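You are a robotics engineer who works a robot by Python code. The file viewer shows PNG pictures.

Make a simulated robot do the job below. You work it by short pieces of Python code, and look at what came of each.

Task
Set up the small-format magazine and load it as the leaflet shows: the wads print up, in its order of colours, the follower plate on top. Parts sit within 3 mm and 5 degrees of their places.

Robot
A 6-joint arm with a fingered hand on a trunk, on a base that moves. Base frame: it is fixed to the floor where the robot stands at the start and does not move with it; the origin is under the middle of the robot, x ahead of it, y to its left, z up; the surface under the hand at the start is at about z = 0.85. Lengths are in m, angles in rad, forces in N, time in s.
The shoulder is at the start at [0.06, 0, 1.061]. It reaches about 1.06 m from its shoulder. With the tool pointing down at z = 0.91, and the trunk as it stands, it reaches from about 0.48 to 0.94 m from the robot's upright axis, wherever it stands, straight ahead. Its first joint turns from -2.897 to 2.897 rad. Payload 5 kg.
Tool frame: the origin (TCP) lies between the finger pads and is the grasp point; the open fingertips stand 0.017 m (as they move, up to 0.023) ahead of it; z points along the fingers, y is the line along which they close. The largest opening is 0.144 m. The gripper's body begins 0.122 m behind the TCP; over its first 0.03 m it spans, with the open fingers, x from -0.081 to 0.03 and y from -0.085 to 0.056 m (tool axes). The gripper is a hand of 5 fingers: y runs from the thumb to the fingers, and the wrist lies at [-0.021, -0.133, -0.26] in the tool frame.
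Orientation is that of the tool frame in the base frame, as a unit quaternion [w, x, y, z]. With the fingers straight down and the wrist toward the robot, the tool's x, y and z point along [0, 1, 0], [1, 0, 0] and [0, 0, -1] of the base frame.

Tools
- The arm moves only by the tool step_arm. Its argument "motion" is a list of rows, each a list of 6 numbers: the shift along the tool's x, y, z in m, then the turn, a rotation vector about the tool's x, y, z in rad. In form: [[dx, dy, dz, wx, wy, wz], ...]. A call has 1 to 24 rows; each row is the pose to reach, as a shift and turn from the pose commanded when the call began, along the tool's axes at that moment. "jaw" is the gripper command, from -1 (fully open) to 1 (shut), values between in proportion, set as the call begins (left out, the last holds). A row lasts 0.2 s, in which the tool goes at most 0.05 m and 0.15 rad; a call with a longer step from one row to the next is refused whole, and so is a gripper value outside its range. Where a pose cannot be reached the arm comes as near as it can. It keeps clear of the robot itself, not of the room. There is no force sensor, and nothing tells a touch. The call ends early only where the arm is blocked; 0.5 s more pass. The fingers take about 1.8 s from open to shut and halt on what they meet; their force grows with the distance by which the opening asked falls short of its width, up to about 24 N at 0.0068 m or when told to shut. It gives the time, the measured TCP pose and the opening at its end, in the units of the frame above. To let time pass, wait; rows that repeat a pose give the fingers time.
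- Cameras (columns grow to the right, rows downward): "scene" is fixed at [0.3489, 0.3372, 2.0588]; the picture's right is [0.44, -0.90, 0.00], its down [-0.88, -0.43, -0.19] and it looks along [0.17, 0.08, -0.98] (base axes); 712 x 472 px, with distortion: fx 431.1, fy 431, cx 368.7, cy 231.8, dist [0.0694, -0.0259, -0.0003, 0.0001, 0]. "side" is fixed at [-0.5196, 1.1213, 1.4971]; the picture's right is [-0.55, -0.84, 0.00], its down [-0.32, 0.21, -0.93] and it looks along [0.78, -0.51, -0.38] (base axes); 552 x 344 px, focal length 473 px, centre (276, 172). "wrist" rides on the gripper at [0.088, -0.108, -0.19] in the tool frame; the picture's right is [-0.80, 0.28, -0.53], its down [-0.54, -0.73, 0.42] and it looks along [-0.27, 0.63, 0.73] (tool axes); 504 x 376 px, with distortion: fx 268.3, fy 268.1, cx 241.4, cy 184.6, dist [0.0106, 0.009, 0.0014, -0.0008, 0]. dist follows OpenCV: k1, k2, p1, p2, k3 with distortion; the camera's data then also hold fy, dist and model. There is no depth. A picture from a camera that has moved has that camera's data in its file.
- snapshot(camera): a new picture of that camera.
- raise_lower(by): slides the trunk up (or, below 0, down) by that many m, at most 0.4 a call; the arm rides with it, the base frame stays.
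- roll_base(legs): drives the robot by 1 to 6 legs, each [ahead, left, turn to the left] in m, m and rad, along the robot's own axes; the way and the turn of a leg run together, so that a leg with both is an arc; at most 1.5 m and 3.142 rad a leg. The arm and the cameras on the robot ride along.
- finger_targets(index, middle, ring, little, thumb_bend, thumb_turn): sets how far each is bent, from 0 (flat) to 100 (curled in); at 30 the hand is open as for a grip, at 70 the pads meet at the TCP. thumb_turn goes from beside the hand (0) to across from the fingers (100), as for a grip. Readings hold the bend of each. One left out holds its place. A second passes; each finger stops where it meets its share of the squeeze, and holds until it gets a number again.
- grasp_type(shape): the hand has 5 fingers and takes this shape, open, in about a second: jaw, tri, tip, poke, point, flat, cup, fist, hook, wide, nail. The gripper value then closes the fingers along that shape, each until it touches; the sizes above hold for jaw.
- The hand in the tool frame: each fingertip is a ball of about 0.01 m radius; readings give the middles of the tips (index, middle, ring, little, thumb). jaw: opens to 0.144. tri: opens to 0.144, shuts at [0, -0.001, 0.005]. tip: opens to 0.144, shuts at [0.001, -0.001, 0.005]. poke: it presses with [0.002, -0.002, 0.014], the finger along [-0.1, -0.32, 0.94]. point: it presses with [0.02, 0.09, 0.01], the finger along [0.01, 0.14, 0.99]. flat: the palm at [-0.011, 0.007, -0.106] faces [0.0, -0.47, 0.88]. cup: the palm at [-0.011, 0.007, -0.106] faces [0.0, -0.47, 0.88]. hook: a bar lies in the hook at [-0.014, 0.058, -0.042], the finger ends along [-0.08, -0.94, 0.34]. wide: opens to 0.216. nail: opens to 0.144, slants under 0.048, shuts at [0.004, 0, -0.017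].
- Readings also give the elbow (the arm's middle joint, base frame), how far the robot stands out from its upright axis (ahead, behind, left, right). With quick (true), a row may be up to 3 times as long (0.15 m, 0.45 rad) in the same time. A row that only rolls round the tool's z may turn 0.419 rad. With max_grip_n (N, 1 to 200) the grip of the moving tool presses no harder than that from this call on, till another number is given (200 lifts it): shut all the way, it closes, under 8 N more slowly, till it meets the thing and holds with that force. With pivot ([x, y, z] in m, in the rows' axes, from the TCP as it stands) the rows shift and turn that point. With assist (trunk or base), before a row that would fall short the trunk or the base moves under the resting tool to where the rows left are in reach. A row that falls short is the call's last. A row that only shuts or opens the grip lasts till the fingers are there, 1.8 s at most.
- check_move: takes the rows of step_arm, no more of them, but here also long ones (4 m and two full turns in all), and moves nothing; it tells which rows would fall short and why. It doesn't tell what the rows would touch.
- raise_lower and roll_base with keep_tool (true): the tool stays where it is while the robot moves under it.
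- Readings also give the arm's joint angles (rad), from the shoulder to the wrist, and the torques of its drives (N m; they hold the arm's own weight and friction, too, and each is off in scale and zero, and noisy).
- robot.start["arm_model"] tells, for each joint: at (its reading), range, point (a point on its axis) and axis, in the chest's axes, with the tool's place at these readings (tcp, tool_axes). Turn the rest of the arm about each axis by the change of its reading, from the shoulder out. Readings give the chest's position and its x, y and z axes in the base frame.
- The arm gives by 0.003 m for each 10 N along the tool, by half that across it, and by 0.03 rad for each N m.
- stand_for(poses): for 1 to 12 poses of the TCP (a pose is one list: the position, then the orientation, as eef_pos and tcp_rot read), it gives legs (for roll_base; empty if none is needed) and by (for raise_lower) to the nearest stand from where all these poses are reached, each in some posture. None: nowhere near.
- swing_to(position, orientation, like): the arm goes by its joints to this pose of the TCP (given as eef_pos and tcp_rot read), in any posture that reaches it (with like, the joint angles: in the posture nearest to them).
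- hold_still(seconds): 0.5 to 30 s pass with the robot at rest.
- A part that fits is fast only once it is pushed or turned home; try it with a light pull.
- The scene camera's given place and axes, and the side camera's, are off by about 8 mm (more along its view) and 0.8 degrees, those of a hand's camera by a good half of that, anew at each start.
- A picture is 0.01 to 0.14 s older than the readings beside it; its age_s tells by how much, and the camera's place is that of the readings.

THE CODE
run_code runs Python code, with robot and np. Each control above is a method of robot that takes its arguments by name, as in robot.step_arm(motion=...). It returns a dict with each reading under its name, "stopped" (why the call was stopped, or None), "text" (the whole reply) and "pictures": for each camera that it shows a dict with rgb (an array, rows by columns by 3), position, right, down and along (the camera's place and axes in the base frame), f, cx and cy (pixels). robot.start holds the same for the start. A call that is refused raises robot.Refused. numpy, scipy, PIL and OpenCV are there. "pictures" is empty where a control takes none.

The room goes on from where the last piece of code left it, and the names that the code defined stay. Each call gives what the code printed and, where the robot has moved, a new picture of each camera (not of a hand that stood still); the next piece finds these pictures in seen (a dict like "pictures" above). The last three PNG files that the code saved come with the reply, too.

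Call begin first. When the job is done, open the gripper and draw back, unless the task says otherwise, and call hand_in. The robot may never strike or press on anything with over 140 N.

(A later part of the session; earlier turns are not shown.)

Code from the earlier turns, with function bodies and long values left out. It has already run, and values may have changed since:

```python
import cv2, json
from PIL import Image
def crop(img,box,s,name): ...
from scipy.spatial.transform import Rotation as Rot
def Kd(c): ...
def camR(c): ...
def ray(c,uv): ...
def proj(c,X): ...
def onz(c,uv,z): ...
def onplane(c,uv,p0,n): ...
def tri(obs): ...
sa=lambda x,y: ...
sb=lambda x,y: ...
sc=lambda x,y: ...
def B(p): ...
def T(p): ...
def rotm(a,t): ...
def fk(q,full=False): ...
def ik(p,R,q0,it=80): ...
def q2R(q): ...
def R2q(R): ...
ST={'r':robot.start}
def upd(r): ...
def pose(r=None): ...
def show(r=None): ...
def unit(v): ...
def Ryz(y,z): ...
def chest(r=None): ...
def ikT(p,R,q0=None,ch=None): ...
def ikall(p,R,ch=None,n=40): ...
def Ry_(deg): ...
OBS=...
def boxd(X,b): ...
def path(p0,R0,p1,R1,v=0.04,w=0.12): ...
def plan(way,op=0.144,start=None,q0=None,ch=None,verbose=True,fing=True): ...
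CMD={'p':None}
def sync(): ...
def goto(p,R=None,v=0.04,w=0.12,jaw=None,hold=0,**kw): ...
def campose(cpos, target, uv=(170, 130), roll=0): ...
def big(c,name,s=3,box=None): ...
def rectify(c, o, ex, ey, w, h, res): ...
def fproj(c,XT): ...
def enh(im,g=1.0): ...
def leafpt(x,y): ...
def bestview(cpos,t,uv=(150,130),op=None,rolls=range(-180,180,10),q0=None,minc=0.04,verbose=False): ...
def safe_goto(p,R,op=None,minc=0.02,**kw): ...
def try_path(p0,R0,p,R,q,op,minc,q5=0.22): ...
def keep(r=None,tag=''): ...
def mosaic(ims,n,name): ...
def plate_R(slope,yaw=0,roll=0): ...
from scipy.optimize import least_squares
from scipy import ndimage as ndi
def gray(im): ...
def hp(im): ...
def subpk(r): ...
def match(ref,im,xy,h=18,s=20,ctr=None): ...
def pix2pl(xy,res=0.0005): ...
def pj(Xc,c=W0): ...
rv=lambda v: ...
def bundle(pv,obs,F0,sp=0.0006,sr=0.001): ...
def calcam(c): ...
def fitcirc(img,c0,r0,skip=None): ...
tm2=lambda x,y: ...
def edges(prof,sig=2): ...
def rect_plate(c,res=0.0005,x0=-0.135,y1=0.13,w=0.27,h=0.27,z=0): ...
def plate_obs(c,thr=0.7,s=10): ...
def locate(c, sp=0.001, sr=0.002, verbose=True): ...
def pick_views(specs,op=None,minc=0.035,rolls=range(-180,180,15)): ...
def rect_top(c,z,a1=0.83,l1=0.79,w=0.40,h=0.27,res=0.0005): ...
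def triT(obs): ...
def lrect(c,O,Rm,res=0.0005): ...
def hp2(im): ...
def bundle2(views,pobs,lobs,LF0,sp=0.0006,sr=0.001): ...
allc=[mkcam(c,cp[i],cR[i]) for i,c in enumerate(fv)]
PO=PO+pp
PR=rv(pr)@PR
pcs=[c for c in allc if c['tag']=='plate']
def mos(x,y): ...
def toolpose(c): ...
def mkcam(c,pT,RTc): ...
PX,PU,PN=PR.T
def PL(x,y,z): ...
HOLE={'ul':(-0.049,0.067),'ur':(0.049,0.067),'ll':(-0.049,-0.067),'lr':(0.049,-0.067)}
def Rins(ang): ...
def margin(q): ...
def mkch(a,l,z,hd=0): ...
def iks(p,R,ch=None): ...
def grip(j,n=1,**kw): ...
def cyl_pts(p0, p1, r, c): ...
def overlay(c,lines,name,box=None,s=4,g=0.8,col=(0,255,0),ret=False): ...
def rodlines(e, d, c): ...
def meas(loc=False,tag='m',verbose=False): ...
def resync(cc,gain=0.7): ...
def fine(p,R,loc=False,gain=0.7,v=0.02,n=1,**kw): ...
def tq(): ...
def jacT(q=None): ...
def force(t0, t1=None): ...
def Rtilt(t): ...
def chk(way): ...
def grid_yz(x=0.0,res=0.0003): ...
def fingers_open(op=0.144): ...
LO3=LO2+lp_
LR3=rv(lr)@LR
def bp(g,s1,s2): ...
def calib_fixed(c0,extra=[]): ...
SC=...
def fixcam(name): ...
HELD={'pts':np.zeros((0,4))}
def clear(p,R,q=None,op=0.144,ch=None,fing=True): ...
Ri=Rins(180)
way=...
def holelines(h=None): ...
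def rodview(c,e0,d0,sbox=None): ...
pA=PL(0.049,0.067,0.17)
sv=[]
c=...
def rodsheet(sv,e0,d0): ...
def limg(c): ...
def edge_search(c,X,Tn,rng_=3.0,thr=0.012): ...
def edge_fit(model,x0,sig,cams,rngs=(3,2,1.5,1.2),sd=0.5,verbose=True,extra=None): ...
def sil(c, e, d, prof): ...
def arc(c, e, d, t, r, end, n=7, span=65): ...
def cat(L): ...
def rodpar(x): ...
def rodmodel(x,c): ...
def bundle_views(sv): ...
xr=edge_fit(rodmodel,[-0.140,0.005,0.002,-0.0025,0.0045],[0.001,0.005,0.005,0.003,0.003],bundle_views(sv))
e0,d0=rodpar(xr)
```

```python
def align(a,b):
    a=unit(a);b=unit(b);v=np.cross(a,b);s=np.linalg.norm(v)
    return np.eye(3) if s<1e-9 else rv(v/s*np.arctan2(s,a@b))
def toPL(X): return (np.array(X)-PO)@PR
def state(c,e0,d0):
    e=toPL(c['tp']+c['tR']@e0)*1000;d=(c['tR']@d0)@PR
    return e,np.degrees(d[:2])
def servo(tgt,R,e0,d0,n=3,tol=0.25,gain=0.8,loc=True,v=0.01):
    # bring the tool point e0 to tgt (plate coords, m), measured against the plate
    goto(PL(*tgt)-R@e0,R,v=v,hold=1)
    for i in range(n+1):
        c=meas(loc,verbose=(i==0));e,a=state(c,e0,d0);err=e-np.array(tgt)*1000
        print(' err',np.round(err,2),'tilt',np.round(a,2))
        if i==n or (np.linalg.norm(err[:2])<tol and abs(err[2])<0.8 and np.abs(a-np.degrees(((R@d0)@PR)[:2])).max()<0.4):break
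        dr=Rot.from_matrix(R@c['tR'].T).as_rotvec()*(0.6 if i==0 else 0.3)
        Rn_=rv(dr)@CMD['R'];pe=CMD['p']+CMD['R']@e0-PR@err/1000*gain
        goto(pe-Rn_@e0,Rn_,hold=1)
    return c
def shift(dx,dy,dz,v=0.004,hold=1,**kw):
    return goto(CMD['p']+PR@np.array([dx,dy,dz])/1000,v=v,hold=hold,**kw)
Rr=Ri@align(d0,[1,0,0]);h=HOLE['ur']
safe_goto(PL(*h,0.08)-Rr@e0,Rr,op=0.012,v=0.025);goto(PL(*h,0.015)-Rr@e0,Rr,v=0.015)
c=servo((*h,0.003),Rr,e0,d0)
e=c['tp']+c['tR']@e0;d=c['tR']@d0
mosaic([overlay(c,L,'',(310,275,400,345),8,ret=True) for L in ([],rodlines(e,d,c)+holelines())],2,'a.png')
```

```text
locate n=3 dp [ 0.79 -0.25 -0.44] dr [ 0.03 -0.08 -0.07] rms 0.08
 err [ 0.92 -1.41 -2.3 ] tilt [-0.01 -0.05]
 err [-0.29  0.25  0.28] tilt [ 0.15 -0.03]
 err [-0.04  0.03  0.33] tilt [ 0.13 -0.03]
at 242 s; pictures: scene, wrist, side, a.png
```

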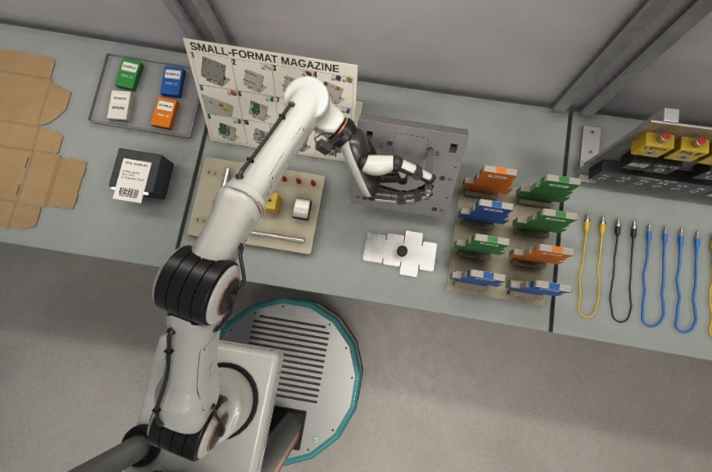

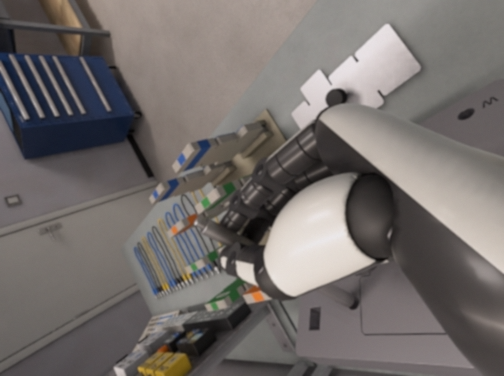

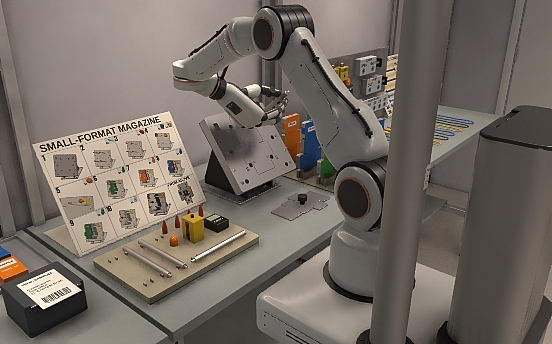

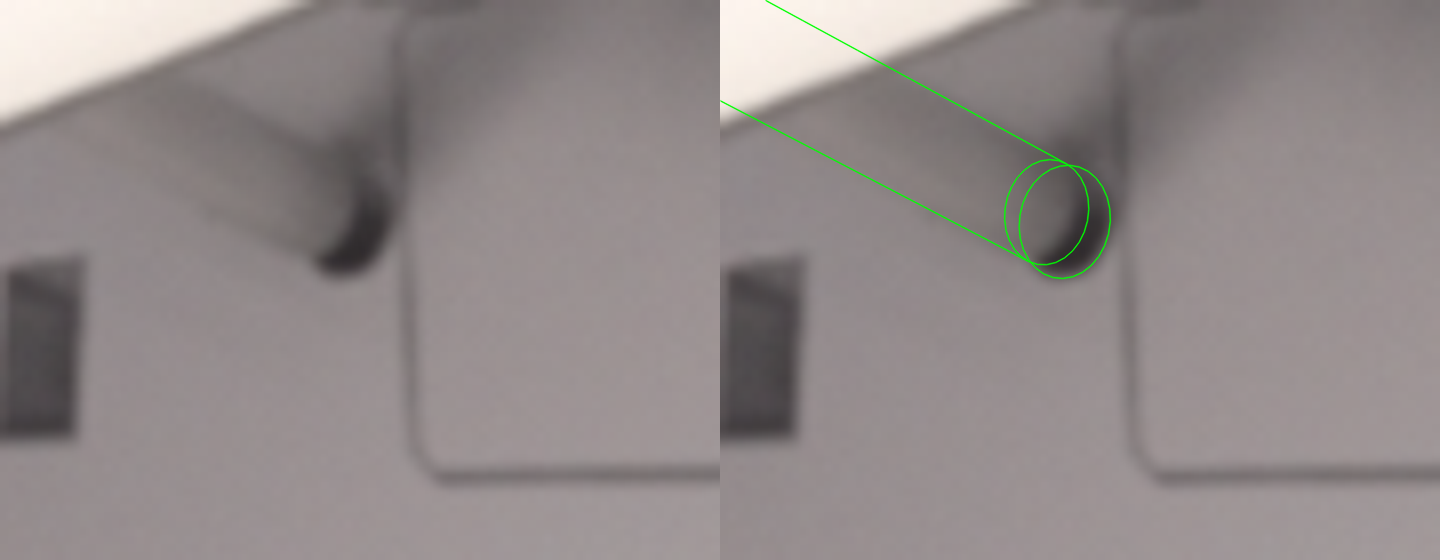

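```python
def feed(steps,e0,d0,fmax=10,t0=None,loc=True,lag=3.5):
    out=[];z0=None;tot=0
    for i,s in enumerate(steps):
        shift(0,0,-s);c=meas(loc);e,a=state(c,e0,d0)
        if t0 is None:t0=tq()
        if z0 is None:z0=e[2]
        else:tot+=s
        F=force(t0)@PR;lg=e[2]-(z0-tot)
        print('e',np.round(e,1),'tilt',np.round(a,1),'F',np.round(F,1),'lag %.1f'%lg,'op',ST['r']['opening'])
        if F[2]>fmax or lg>lag:break
    return c,t0
c,tq0=feed([1.5,1.5,1.5,1.5,2,2],e0,d0,fmax=7)
e=c['tp']+c['tR']@e0;d=c['tR']@d0
mosaic([overlay(c,L,'',(300,265,390,335),8,ret=True) for L in ([],rodlines(e,d,c)+holelines())],2,'a.png')
```

```text
e [49.2 66.9  1.6] tilt [ 0.1 -0. ] F [0. 0. 0.] lag 0.0 op 0.0049
e [48.5 66.9  1. ] tilt [ 0.2 -0. ] F [ 0.5 -0.6 -0.8] lag 0.9 op 0.0049
e [49.4 66.6 -1.5] tilt [ 0.1 -0. ] F [ 0.7 -0.3 -0.6] lag -0.1 op 0.0049
e [49.4 66.7 -3.3] tilt [0.1 0. ] F [ 0.3  0.  -1.3] lag -0.4 op 0.0049
e [49.5 66.7 -4.7] tilt [ 0.1 -0.1] F [ 0.2  0.2 -1.5] lag 0.2 op 0.0049
e [49.3 66.8 -6.5] tilt [ 0.2 -0.2] F [-1.2 -0.1 -1.1] lag 0.4 op 0.0049
at 245 s; pictures: scene, wrist, side, a.png
```

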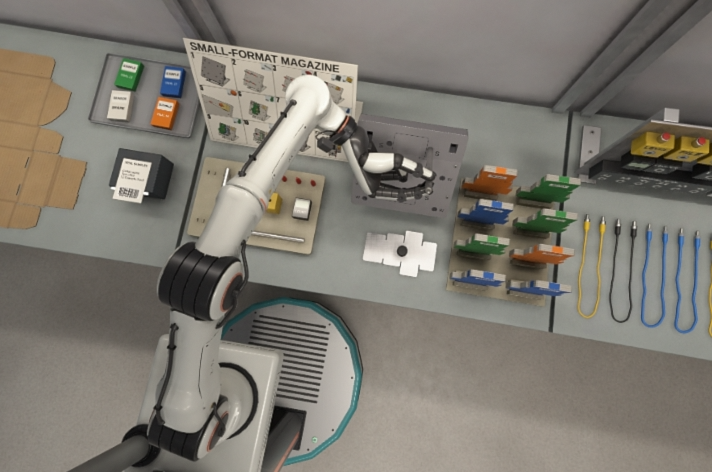

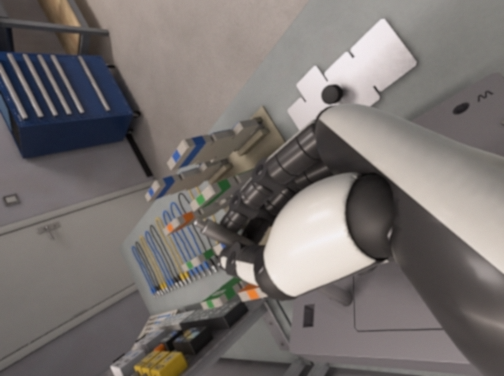

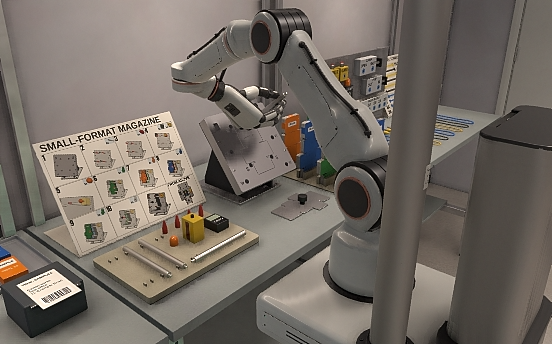

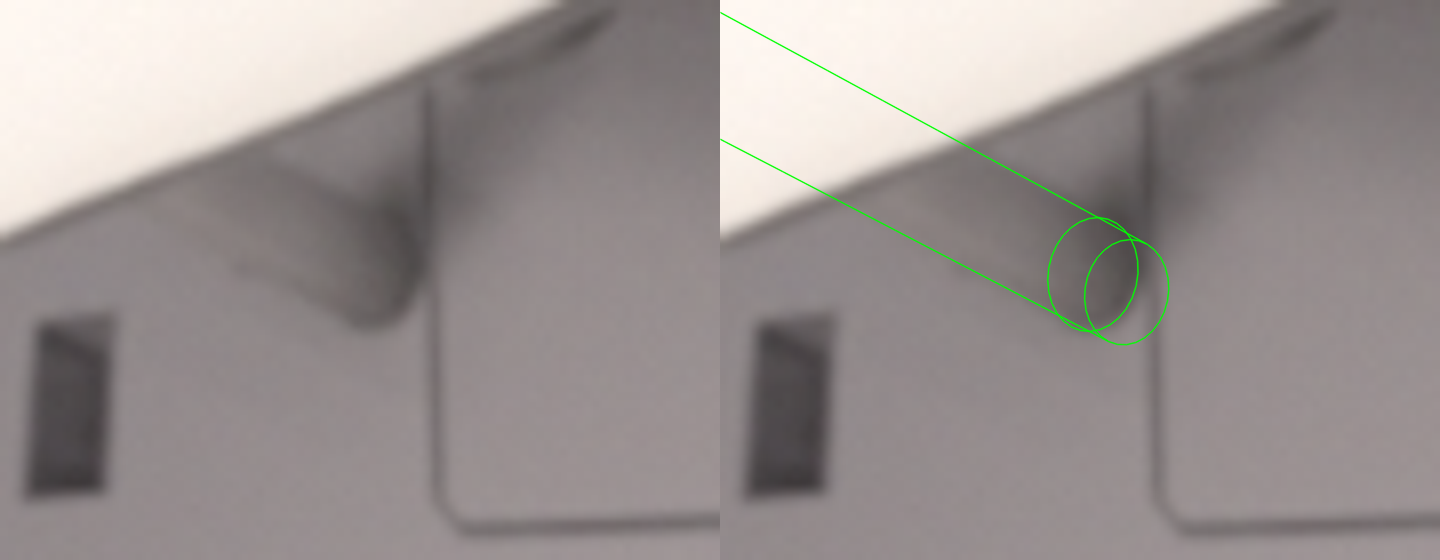

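```python
c,_=feed([2]*14,e0,d0,fmax=9,t0=tq0,lag=4)
e=c['tp']+c['tR']@e0;d=c['tR']@d0
overlay(c,rodlines(e,d,c)+holelines(),'a.png',(170,190,400,340),6)
```

```text
e [48.9 66.5 -8.6] tilt [ 0.3 -0.1] F [-0.3 -0.3 -0.5] lag 0.0 op 0.0049
e [ 49.1  66.4 -10.3] tilt [ 0.1 -0.1] F [ 0.9 -0.3 -2.7] lag 0.3 op 0.0049
e [ 49.5  67.1 -12.4] tilt [ 0.2 -0.1] F [ 0.1 -0.4 -1.3] lag 0.3 op 0.0051
e [ 49.5  67.3 -13.9] tilt [ 0.2 -0.1] F [ 0.4 -0.4 -1.7] lag 0.7 op 0.0051
e [ 49.4  67.1 -16.5] tilt [ 0.1 -0.1] F [ 0.3 -0.5 -3.7] lag 0.1 op 0.0051
e [ 49.5  66.7 -19.4] tilt [ 0.1 -0.1] F [ 0.9 -0.4 -3.5] lag -0.8 op 0.0047
e [ 49.1  67.2 -21.3] tilt [ 0.1 -0.1] F [ 1.5 -0.9 -3.3] lag -0.7 op 0.0047
e [ 49.1  67.4 -22.9] tilt [ 0.1 -0.1] F [ 1.  -0.6 -3.9] lag -0.3 op 0.0047
e [ 49.   67.5 -24.8] tilt [ 0.1 -0.1] F [ 0.7 -0.9 -2.7] lag -0.2 op 0.0047
e [ 49.2  67.2 -26.6] tilt [ 0.1 -0.1] F [ 0.7 -1.1 -2.6] lag -0.0 op 0.0047
e [ 49.3  67.  -29.3] tilt [ 0.2 -0.1] F [ 0.1 -1.  -2.9] lag -0.7 op 0.0047
e [ 49.5  67.1 -29.7] tilt [ 0.1 -0.2] F [ 0.4 -1.4  1.4] lag 1.0 op 0.0047
e [ 50.3  67.4 -30.5] tilt [ 0.  -0.2] F [ 1.5 -1.7  6. ] lag 2.1 op 0.0047
e [ 50.4  67.5 -30.6] tilt [-0.2 -0.2] F [ 2.1 -1.8  9.4] lag 4.1 op 0.0047
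at 253 s; pictures: scene, wrist, side, a.png
```

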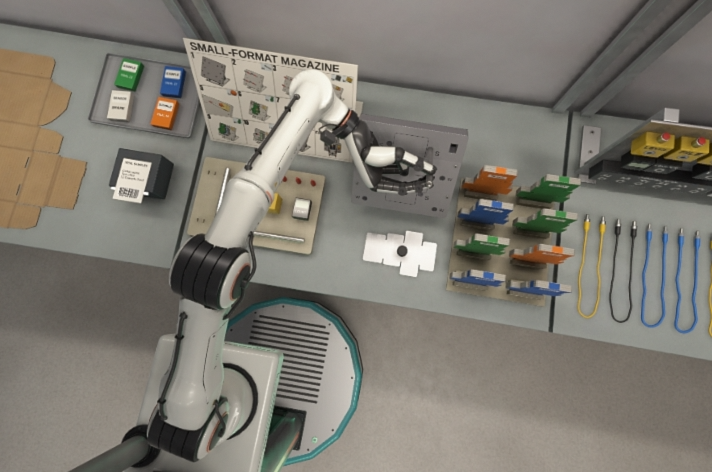

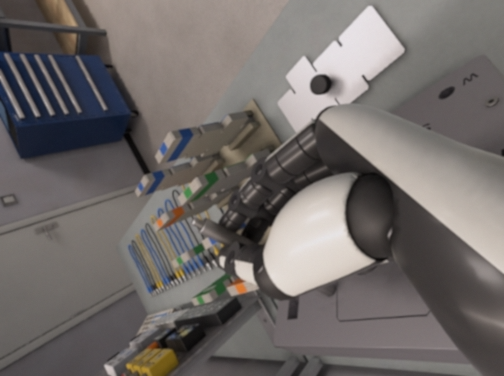

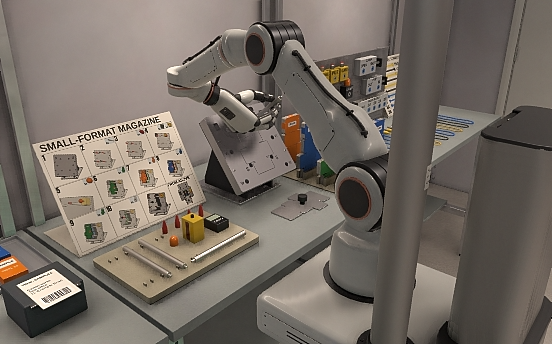

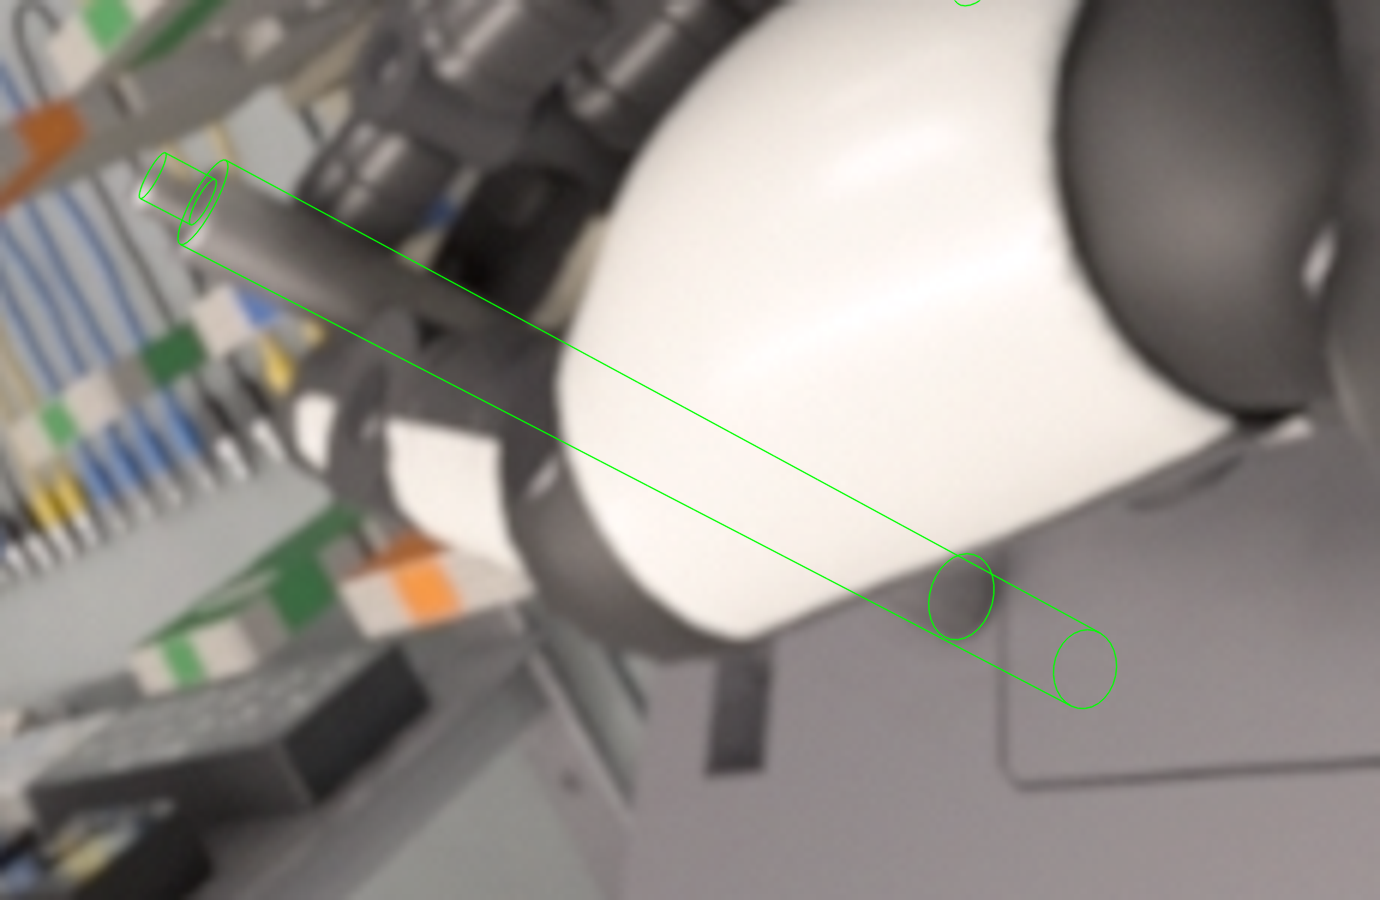

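```python
c,_=feed([1.5]*3,e0,d0,fmax=18,t0=tq0,lag=6)
ims=[overlay(c,rodlines(c['tp']+c['tR']@e0,c['tR']@d0,c),'',(180,200,260,260),8,ret=True)]
c,_=feed([-2.5,-2.5,-2,-2,-1.5,-1.5,-1.5],e0,d0,fmax=99,t0=tq0,lag=99)
ims.append(overlay(c,rodlines(c['tp']+c['tR']@e0,c['tR']@d0,c),'',(180,200,260,260),8,ret=True));mosaic(ims,2,'a.png')
```

```text
e [ 50.4  67.8 -30.9] tilt [-0.3 -0.3] F [ 2.7 -1.7  9.7] lag 0.0 op 0.0047
e [ 50.7  67.2 -31.4] tilt [-0.3 -0.3] F [ 2.6 -1.4 13.1] lag 1.0 op 0.0049
e [ 50.5  67.4 -33.5] tilt [-0.3 -0.3] F [ 2.4 -1.3 12.3] lag 0.4 op 0.0059
e [ 50.5  67.6 -33. ] tilt [-0.2 -0.3] F [ 2.2 -1.   8. ] lag 0.0 op 0.0054
e [ 49.7  67.7 -32.9] tilt [-0.1 -0.3] F [ 2.  -0.6  2.4] lag -2.5 op 0.0051
e [ 49.3  67.7 -32.3] tilt [ 0.  -0.3] F [ 1.2 -0.1 -0.7] lag -3.8 op 0.0058
e [ 49.   67.7 -30.3] tilt [ 0.2 -0.2] F [ 1.8 -0.1 -4.3] lag -3.8 op 0.0058
e [ 50.3  65.9 -28.7] tilt [0.1 0.2] F [ 0.5  0.4 -2.4] lag -3.7 op 0.0061
e [ 49.6  66.5 -26.8] tilt [0.  0.1] F [ 1.1  0.1 -2.7] lag -3.3 op 0.0062
e [ 50.4  66.3 -26.5] tilt [0.  0.1] F [ 1.1  0.6 -4.4] lag -4.5 op 0.0057
at 259 s; pictures: scene, wrist, side, a.png
```

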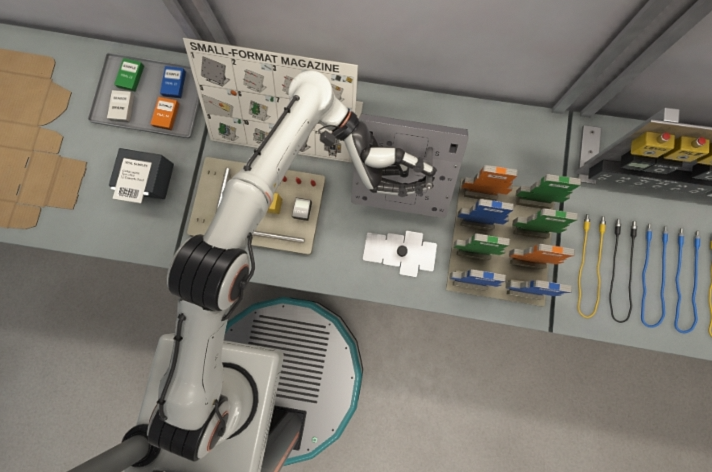

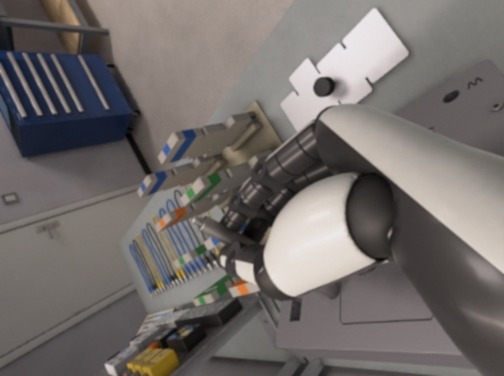

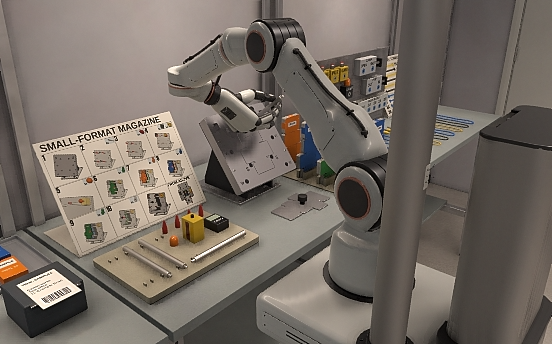

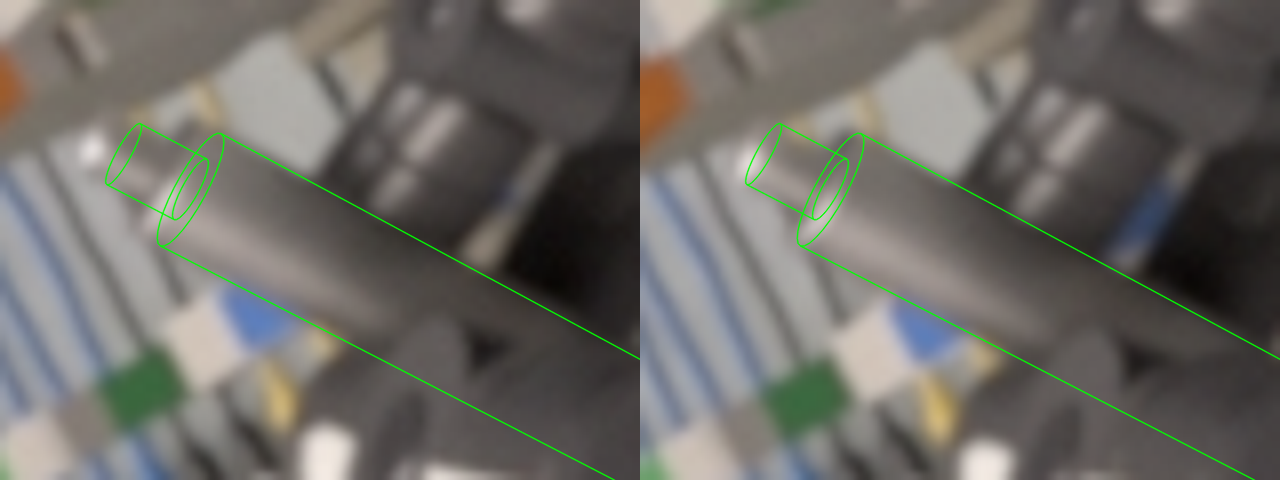

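```python
c,_=feed([2,2,2,2,1.5],e0,d0,fmax=10,t0=tq0,lag=6)
shift(0,0,3)
grip(0.6);HELD['pts']=np.zeros((0,4))
c=meas(True,verbose=True)
def rodfix(h,dep=0.030): return PL(*HOLE[h],-dep),PN
ims=[overlay(c,rodlines(*rodfix('ur'),c),'',(170,190,270,270),7,ret=True)]
shift(-45,0,0,v=0.01);c=meas(True,verbose=True)
u=fproj(c,PL(*HOLE['ur'],0.13))[0].astype(int)
ims.append(overlay(c,rodlines(*rodfix('ur'),c),'',(u[0]-40,u[1]-40,u[0]+60,u[1]+40),7,ret=True));mosaic(ims,2,'a.png')
```

```text
e [ 49.6  66.2 -28. ] tilt [0.  0.1] F [ 1.2  0.3 -1.9] lag 0.0 op 0.0057
e [ 50.2  66.3 -29.9] tilt [-0.   0.2] F [ 1.8  0.3 -3.7] lag 0.1 op 0.0057
e [ 49.2  66.5 -31. ] tilt [0.  0.1] F [ 1.8  0.4 -3.5] lag 1.0 op 0.0056
e [ 49.9  66.7 -31.4] tilt [-0.2  0. ] F [ 1.6 -0.3  4.5] lag 2.6 op 0.0055
e [ 50.2  66.6 -31.8] tilt [-0.2  0. ] F [ 2.1 -0.1  6.2] lag 3.8 op 0.0054
locate n=3 dp [ 0.21 -0.78 -0.57] dr [-0.02 -0.04 -0.01] rms 0.04
locate n=3 dp [ 0.27 -0.59 -0.06] dr [-0.01 -0.02 -0.01] rms 0.01
at 266 s; pictures: scene, wrist, side, a.png
```

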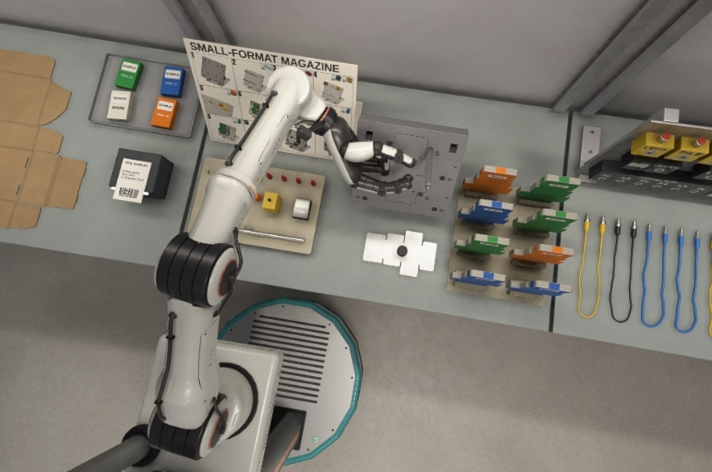

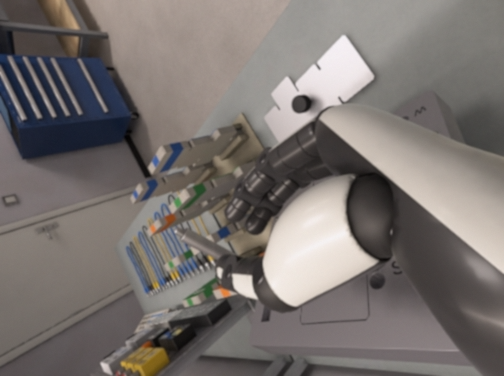

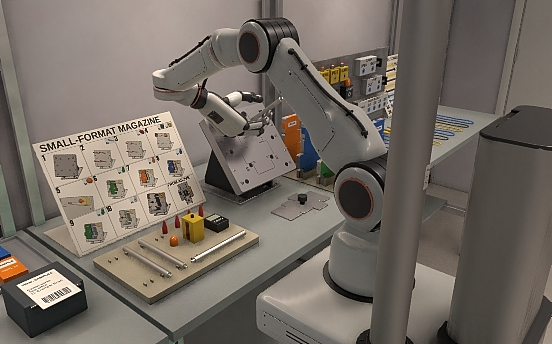

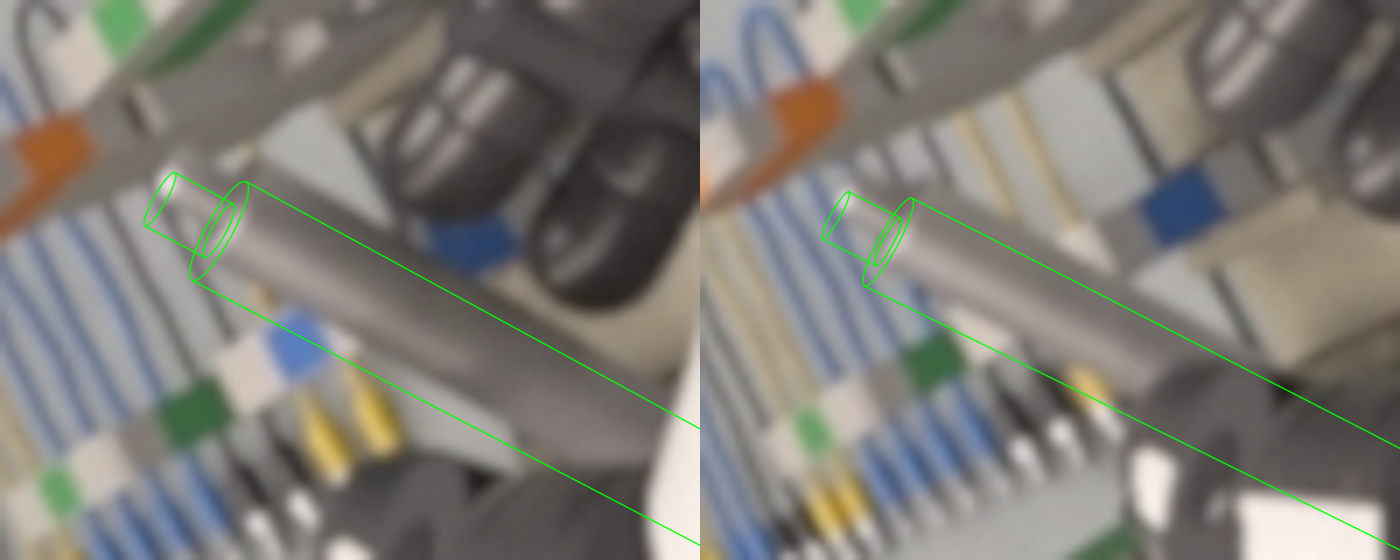

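```python
ims=[]
for c in (pcs[3],pcs[6],SC):
    im=enh(rectify(c,PL(-0.14,0.1165,-0.06),PX,PN,0.28,0.08,0.0002),0.8).copy()
    for k in range(0,61,10):cv2.line(im,(0,int((0.06-k/1000)/0.0002)),(60,int((0.06-k/1000)/0.0002)),(0,255,0),1)
    ims.append(im)
mosaic(ims,1,'a.png')
cl=[c for c in allc if c['tag']=='leaf']
im=enh(rectify(cl[3],PL(-0.1295,-0.14,-0.06),PU,PN,0.28,0.08,0.0002),0.8).copy()
for k in range(0,61,10):cv2.line(im,(0,int((0.06-k/1000)/0.0002)),(1400,int((0.06-k/1000)/0.0002)),(0,255,0),1)
Image.fromarray(im).save('b.png')
Image.fromarray(enh(rectify(cl[1],LO3+LR3@[0.10,-0.03,0],LR3[:,0],-LR3[:,1],0.12,0.11,0.0001),1.2)).save('c.png')
```

```text
at 266 s; pictures: a.png, b.png, c.png
```

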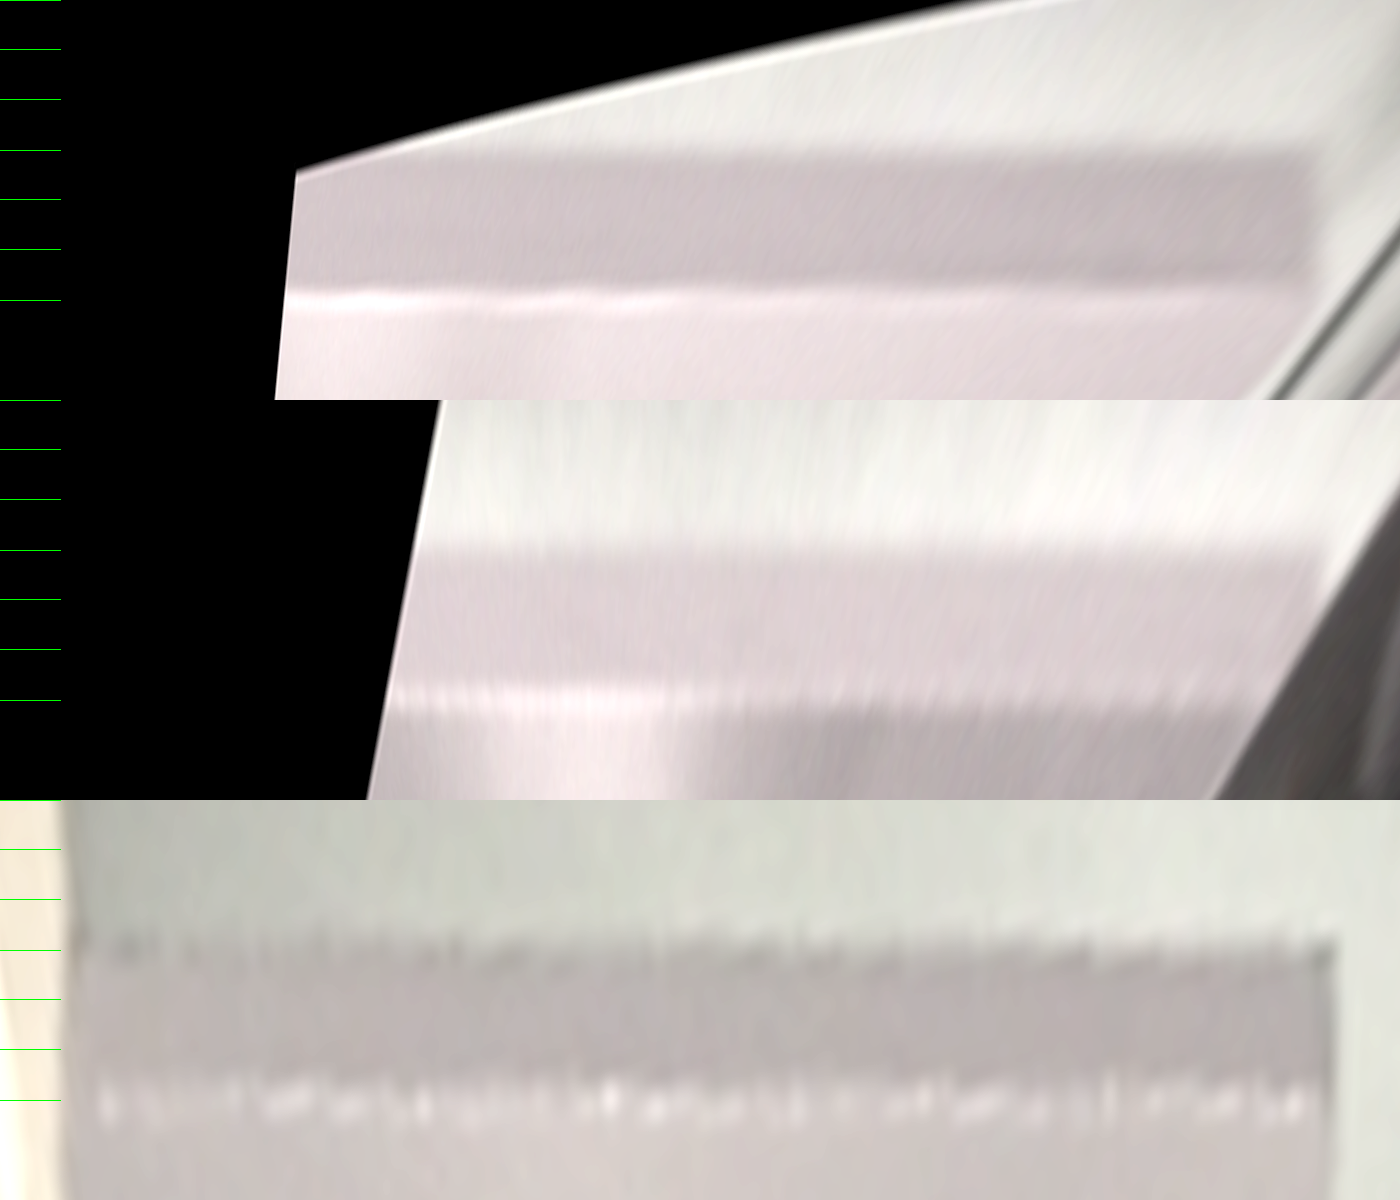

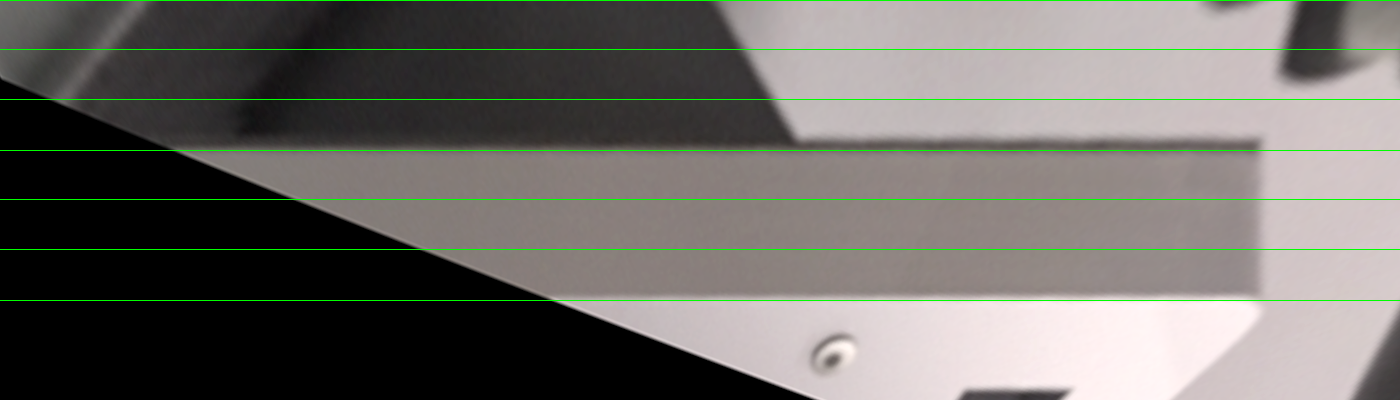

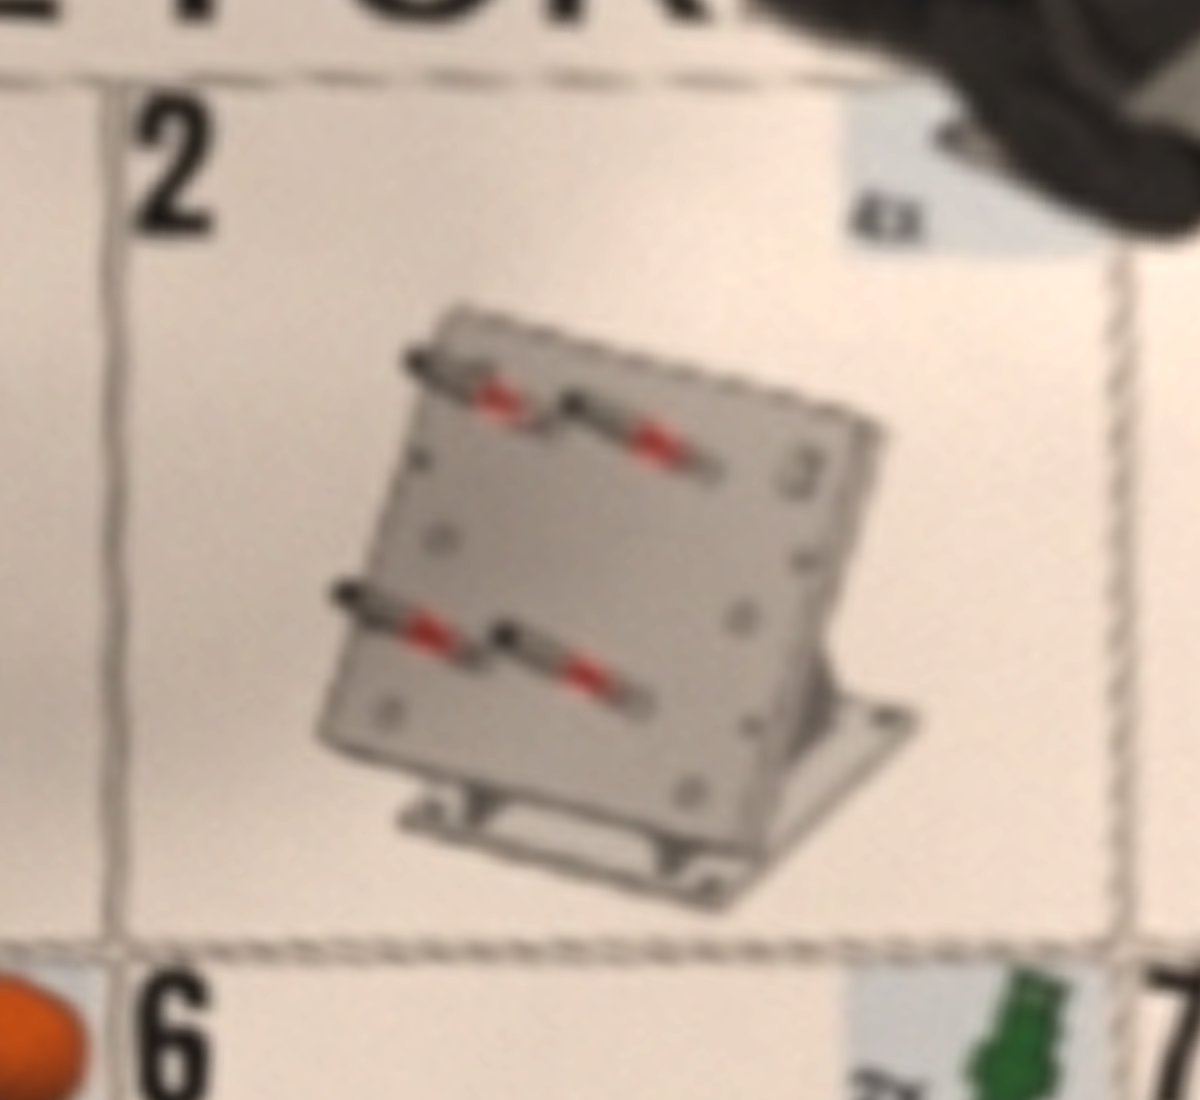

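```python
OBS['plate']=(PO+PR@[0,-0.008,-0.016],PR,np.array([0.130,0.125,0.016]))
def addrod(h,L=0.154):
    OBS['rod_'+h]=(PL(HOLE[h][0],HOLE[h][1]-0.002,L/2),PR,np.array([0.0065,0.008,L/2]))
addrod('ur')
safe_goto(CMD['p']+PR@[-0.02,0,0.10],CMD['R'],op=0.03,minc=0.005,v=0.025)
def Rfront(roll=0,fd=(0,0,1)):
    # tool direction fd along -PN; roll=0: fingers (tool y) up the slope
    R=Ryz(PU,-PN)@align(fd,[0,0,1]);return Rot.from_rotvec(-PN*np.radians(roll)).as_matrix()@R
FD=unit([-0.1,-0.32,0.94]);PK=np.array([0.002,-0.002,0.014])
for roll in (-60,-30,0,30,60,90):
    R=Rfront(roll,FD);print(roll);plan([(PL(0.049,0.063,0.20)-R@PK,R),(PL(0.049,0.063,0.15)-R@PK,R)],op=0.0)
```

```text
-60
ik 0.1896 dq 0.06 [ 1.12  0.74  0.    1.19  0.39  2.48 -3.  ] {'rod_ur': (0.041, 12)}
ik 0.1831 dq 0.04 [ 1.07  0.83  0.    1.12  0.48  2.38 -3.  ] {'rod_ur': (-0.006, 13)}
-30
ik 0.1053 dq 0.06 [ 1.17  0.62  0.    1.6   0.88  2.21 -3.  ] {'rod_ur': (0.039, 12)}
ik 0.1042 dq 0.03 [ 1.1   0.71  0.    1.54  0.96  2.14 -3.  ] {'rod_ur': (-0.008, 13)}
0
ik 0.7169 dq 0.13 [ 0.66  1.05  0.    2.57 -2.86  2.86 -3.  ] {'rod_ur': (0.038, 13)}
ik 0.7156 dq 0.02 [ 0.61  1.07  0.    2.57 -2.86  2.86 -3.  ] {'rod_ur': (-0.006, 13)}
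30
ik 0.5709 dq 0.56 [ 0.51  0.7   0.    2.57 -2.86  2.86 -3.  ] {'rod_ur': (0.039, 13)}
ik 0.5745 dq 0.02 [ 0.48  0.76  0.    2.57 -2.86  2.86 -3.  ] {'rod_ur': (-0.006, 13)}
60
ik 0.2359 dq 0.06 [ 0.74  0.01  0.    2.57 -2.86  1.22 -2.65] {'rod_ur': (0.04, 13)}
ik 0.2285 dq 0.05 [ 0.67  0.16  0.    2.47 -2.86  1.29 -2.72] {'rod_ur': (-0.008, 13)}
90
ik 0.0000 dq 0.07 [ 0.54 -0.1   0.    2.35 -2.33  0.67 -2.98] {'rod_ur': (0.041, 13)}
ik 0.0000 dq 0.05 [ 0.48  0.05  0.    2.28 -2.38  0.77 -2.93] {'rod_ur': (-0.006, 13)}
at 267 s; pictures: scene, wrist, side
```

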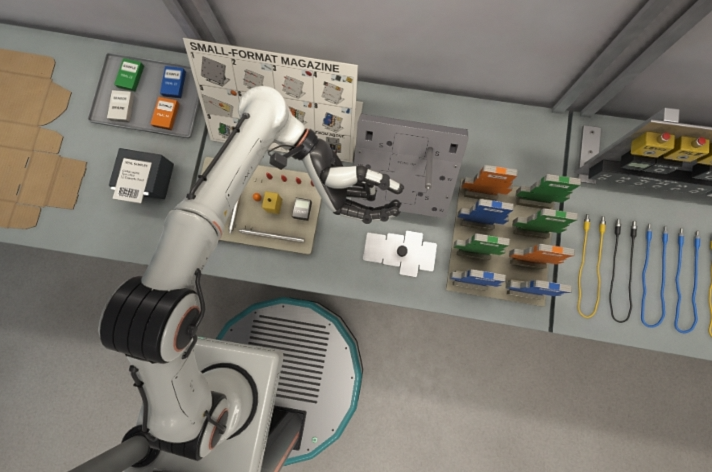

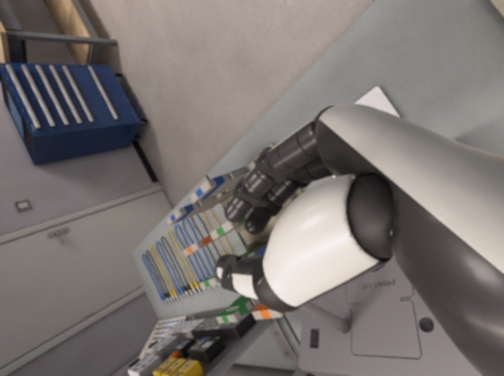

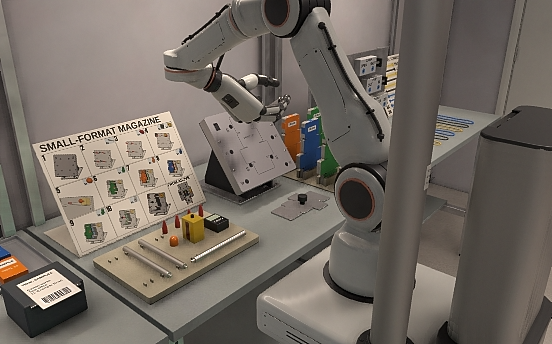

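```python
for ang in (45,60,80):
  for roll in (0,-30):
    R=Rot.from_rotvec(PN*np.radians(roll)).as_matrix()@Ri@rv([0,-np.radians(ang),0]);print(ang,roll,R[:,2]@PR)
    way=[(PL(0.049,0.063,0.20)-R@PK,R),(PL(0.049,0.063,0.15)-R@PK,R)];plan(way,op=0.0);print(chk(way)[:90])
```

```text
45 0 [ 0.7071 -0.     -0.7071]
ik 0.0000 dq 0.09 [ 0.39  0.1   0.    1.81 -0.95  1.17 -3.  ] {'rod_ur': (0.033, 12)}
ik 0.0000 dq 0.04 [ 0.36  0.22  0.    1.74 -0.96  1.14 -2.93] {'rod_ur': (-0.009, 13)}
every row is in reach
fingertips at the last pose, as now bent (base frame): [[0.613, 0.33
45 -30 [ 0.6124 -0.3536 -0.7071]
ik 0.0748 dq 0.07 [ 0.5   0.32  0.    1.36 -0.71  1.7  -3.  ] {'rod_ur': (0.034, 12)}
ik 0.0693 dq 0.04 [ 0.47  0.44  0.    1.27 -0.7   1.67 -3.  ] {'rod_ur': (-0.009, 13)}
would fall short: row 1, 2 (row 1: joint 6 at its end (1 is at the shoulder); short by 0.0
60 0 [ 0.5   -0.    -0.866]
ik 0.1347 dq 0.09 [ 0.52  0.04  0.    1.81 -0.62  1.1  -3.  ] {'rod_ur': (0.038, 12)}
ik 0.1263 dq 0.04 [ 0.48  0.16  0.    1.75 -0.64  1.06 -3.  ] {'rod_ur': (-0.008, 13)}
would fall short: row 1, 2 (row 1: joint 6 at its end (1 is at the shoulder); short by 0.0
60 -30 [ 0.433 -0.25  -0.866]
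ik 0.1591 dq 0.08 [ 0.62  0.25  0.    1.44 -0.45  1.61 -3.  ] {'rod_ur': (0.038, 12)}
ik 0.1528 dq 0.04 [ 0.58  0.35  0.    1.37 -0.44  1.56 -3.  ] {'rod_ur': (-0.008, 13)}
would fall short: row 1, 2 (row 1: joint 6 at its end (1 is at the shoulder); short by 0.0
80 0 [ 0.1736 -0.     -0.9848]
ik 0.3244 dq 0.09 [ 0.68  0.04  0.    1.76 -0.28  1.24 -3.  ] {'rod_ur': (0.042, 12)}
ik 0.3170 dq 0.04 [ 0.64  0.15  0.    1.71 -0.27  1.17 -3.  ] {'rod_ur': (-0.006, 13)}
would fall short: row 1, 2 (row 1: joint 6 at its end (1 is at the shoulder); short by 0.0
80 -30 [ 0.1504 -0.0868 -0.9848]
ik 0.2961 dq 0.08 [ 0.77  0.22  0.    1.48 -0.18  1.66 -3.  ] {'rod_ur': (0.042, 12)}
ik 0.2898 dq 0.03 [ 0.73  0.32  0.    1.43 -0.15  1.59 -3.  ] {'rod_ur': (-0.006, 13)}
would fall short: row 1, 2 (row 1: joint 6 at its end (1 is at the shoulder); short by 0.0
at 267 s; pictures: scene, wrist, side
```

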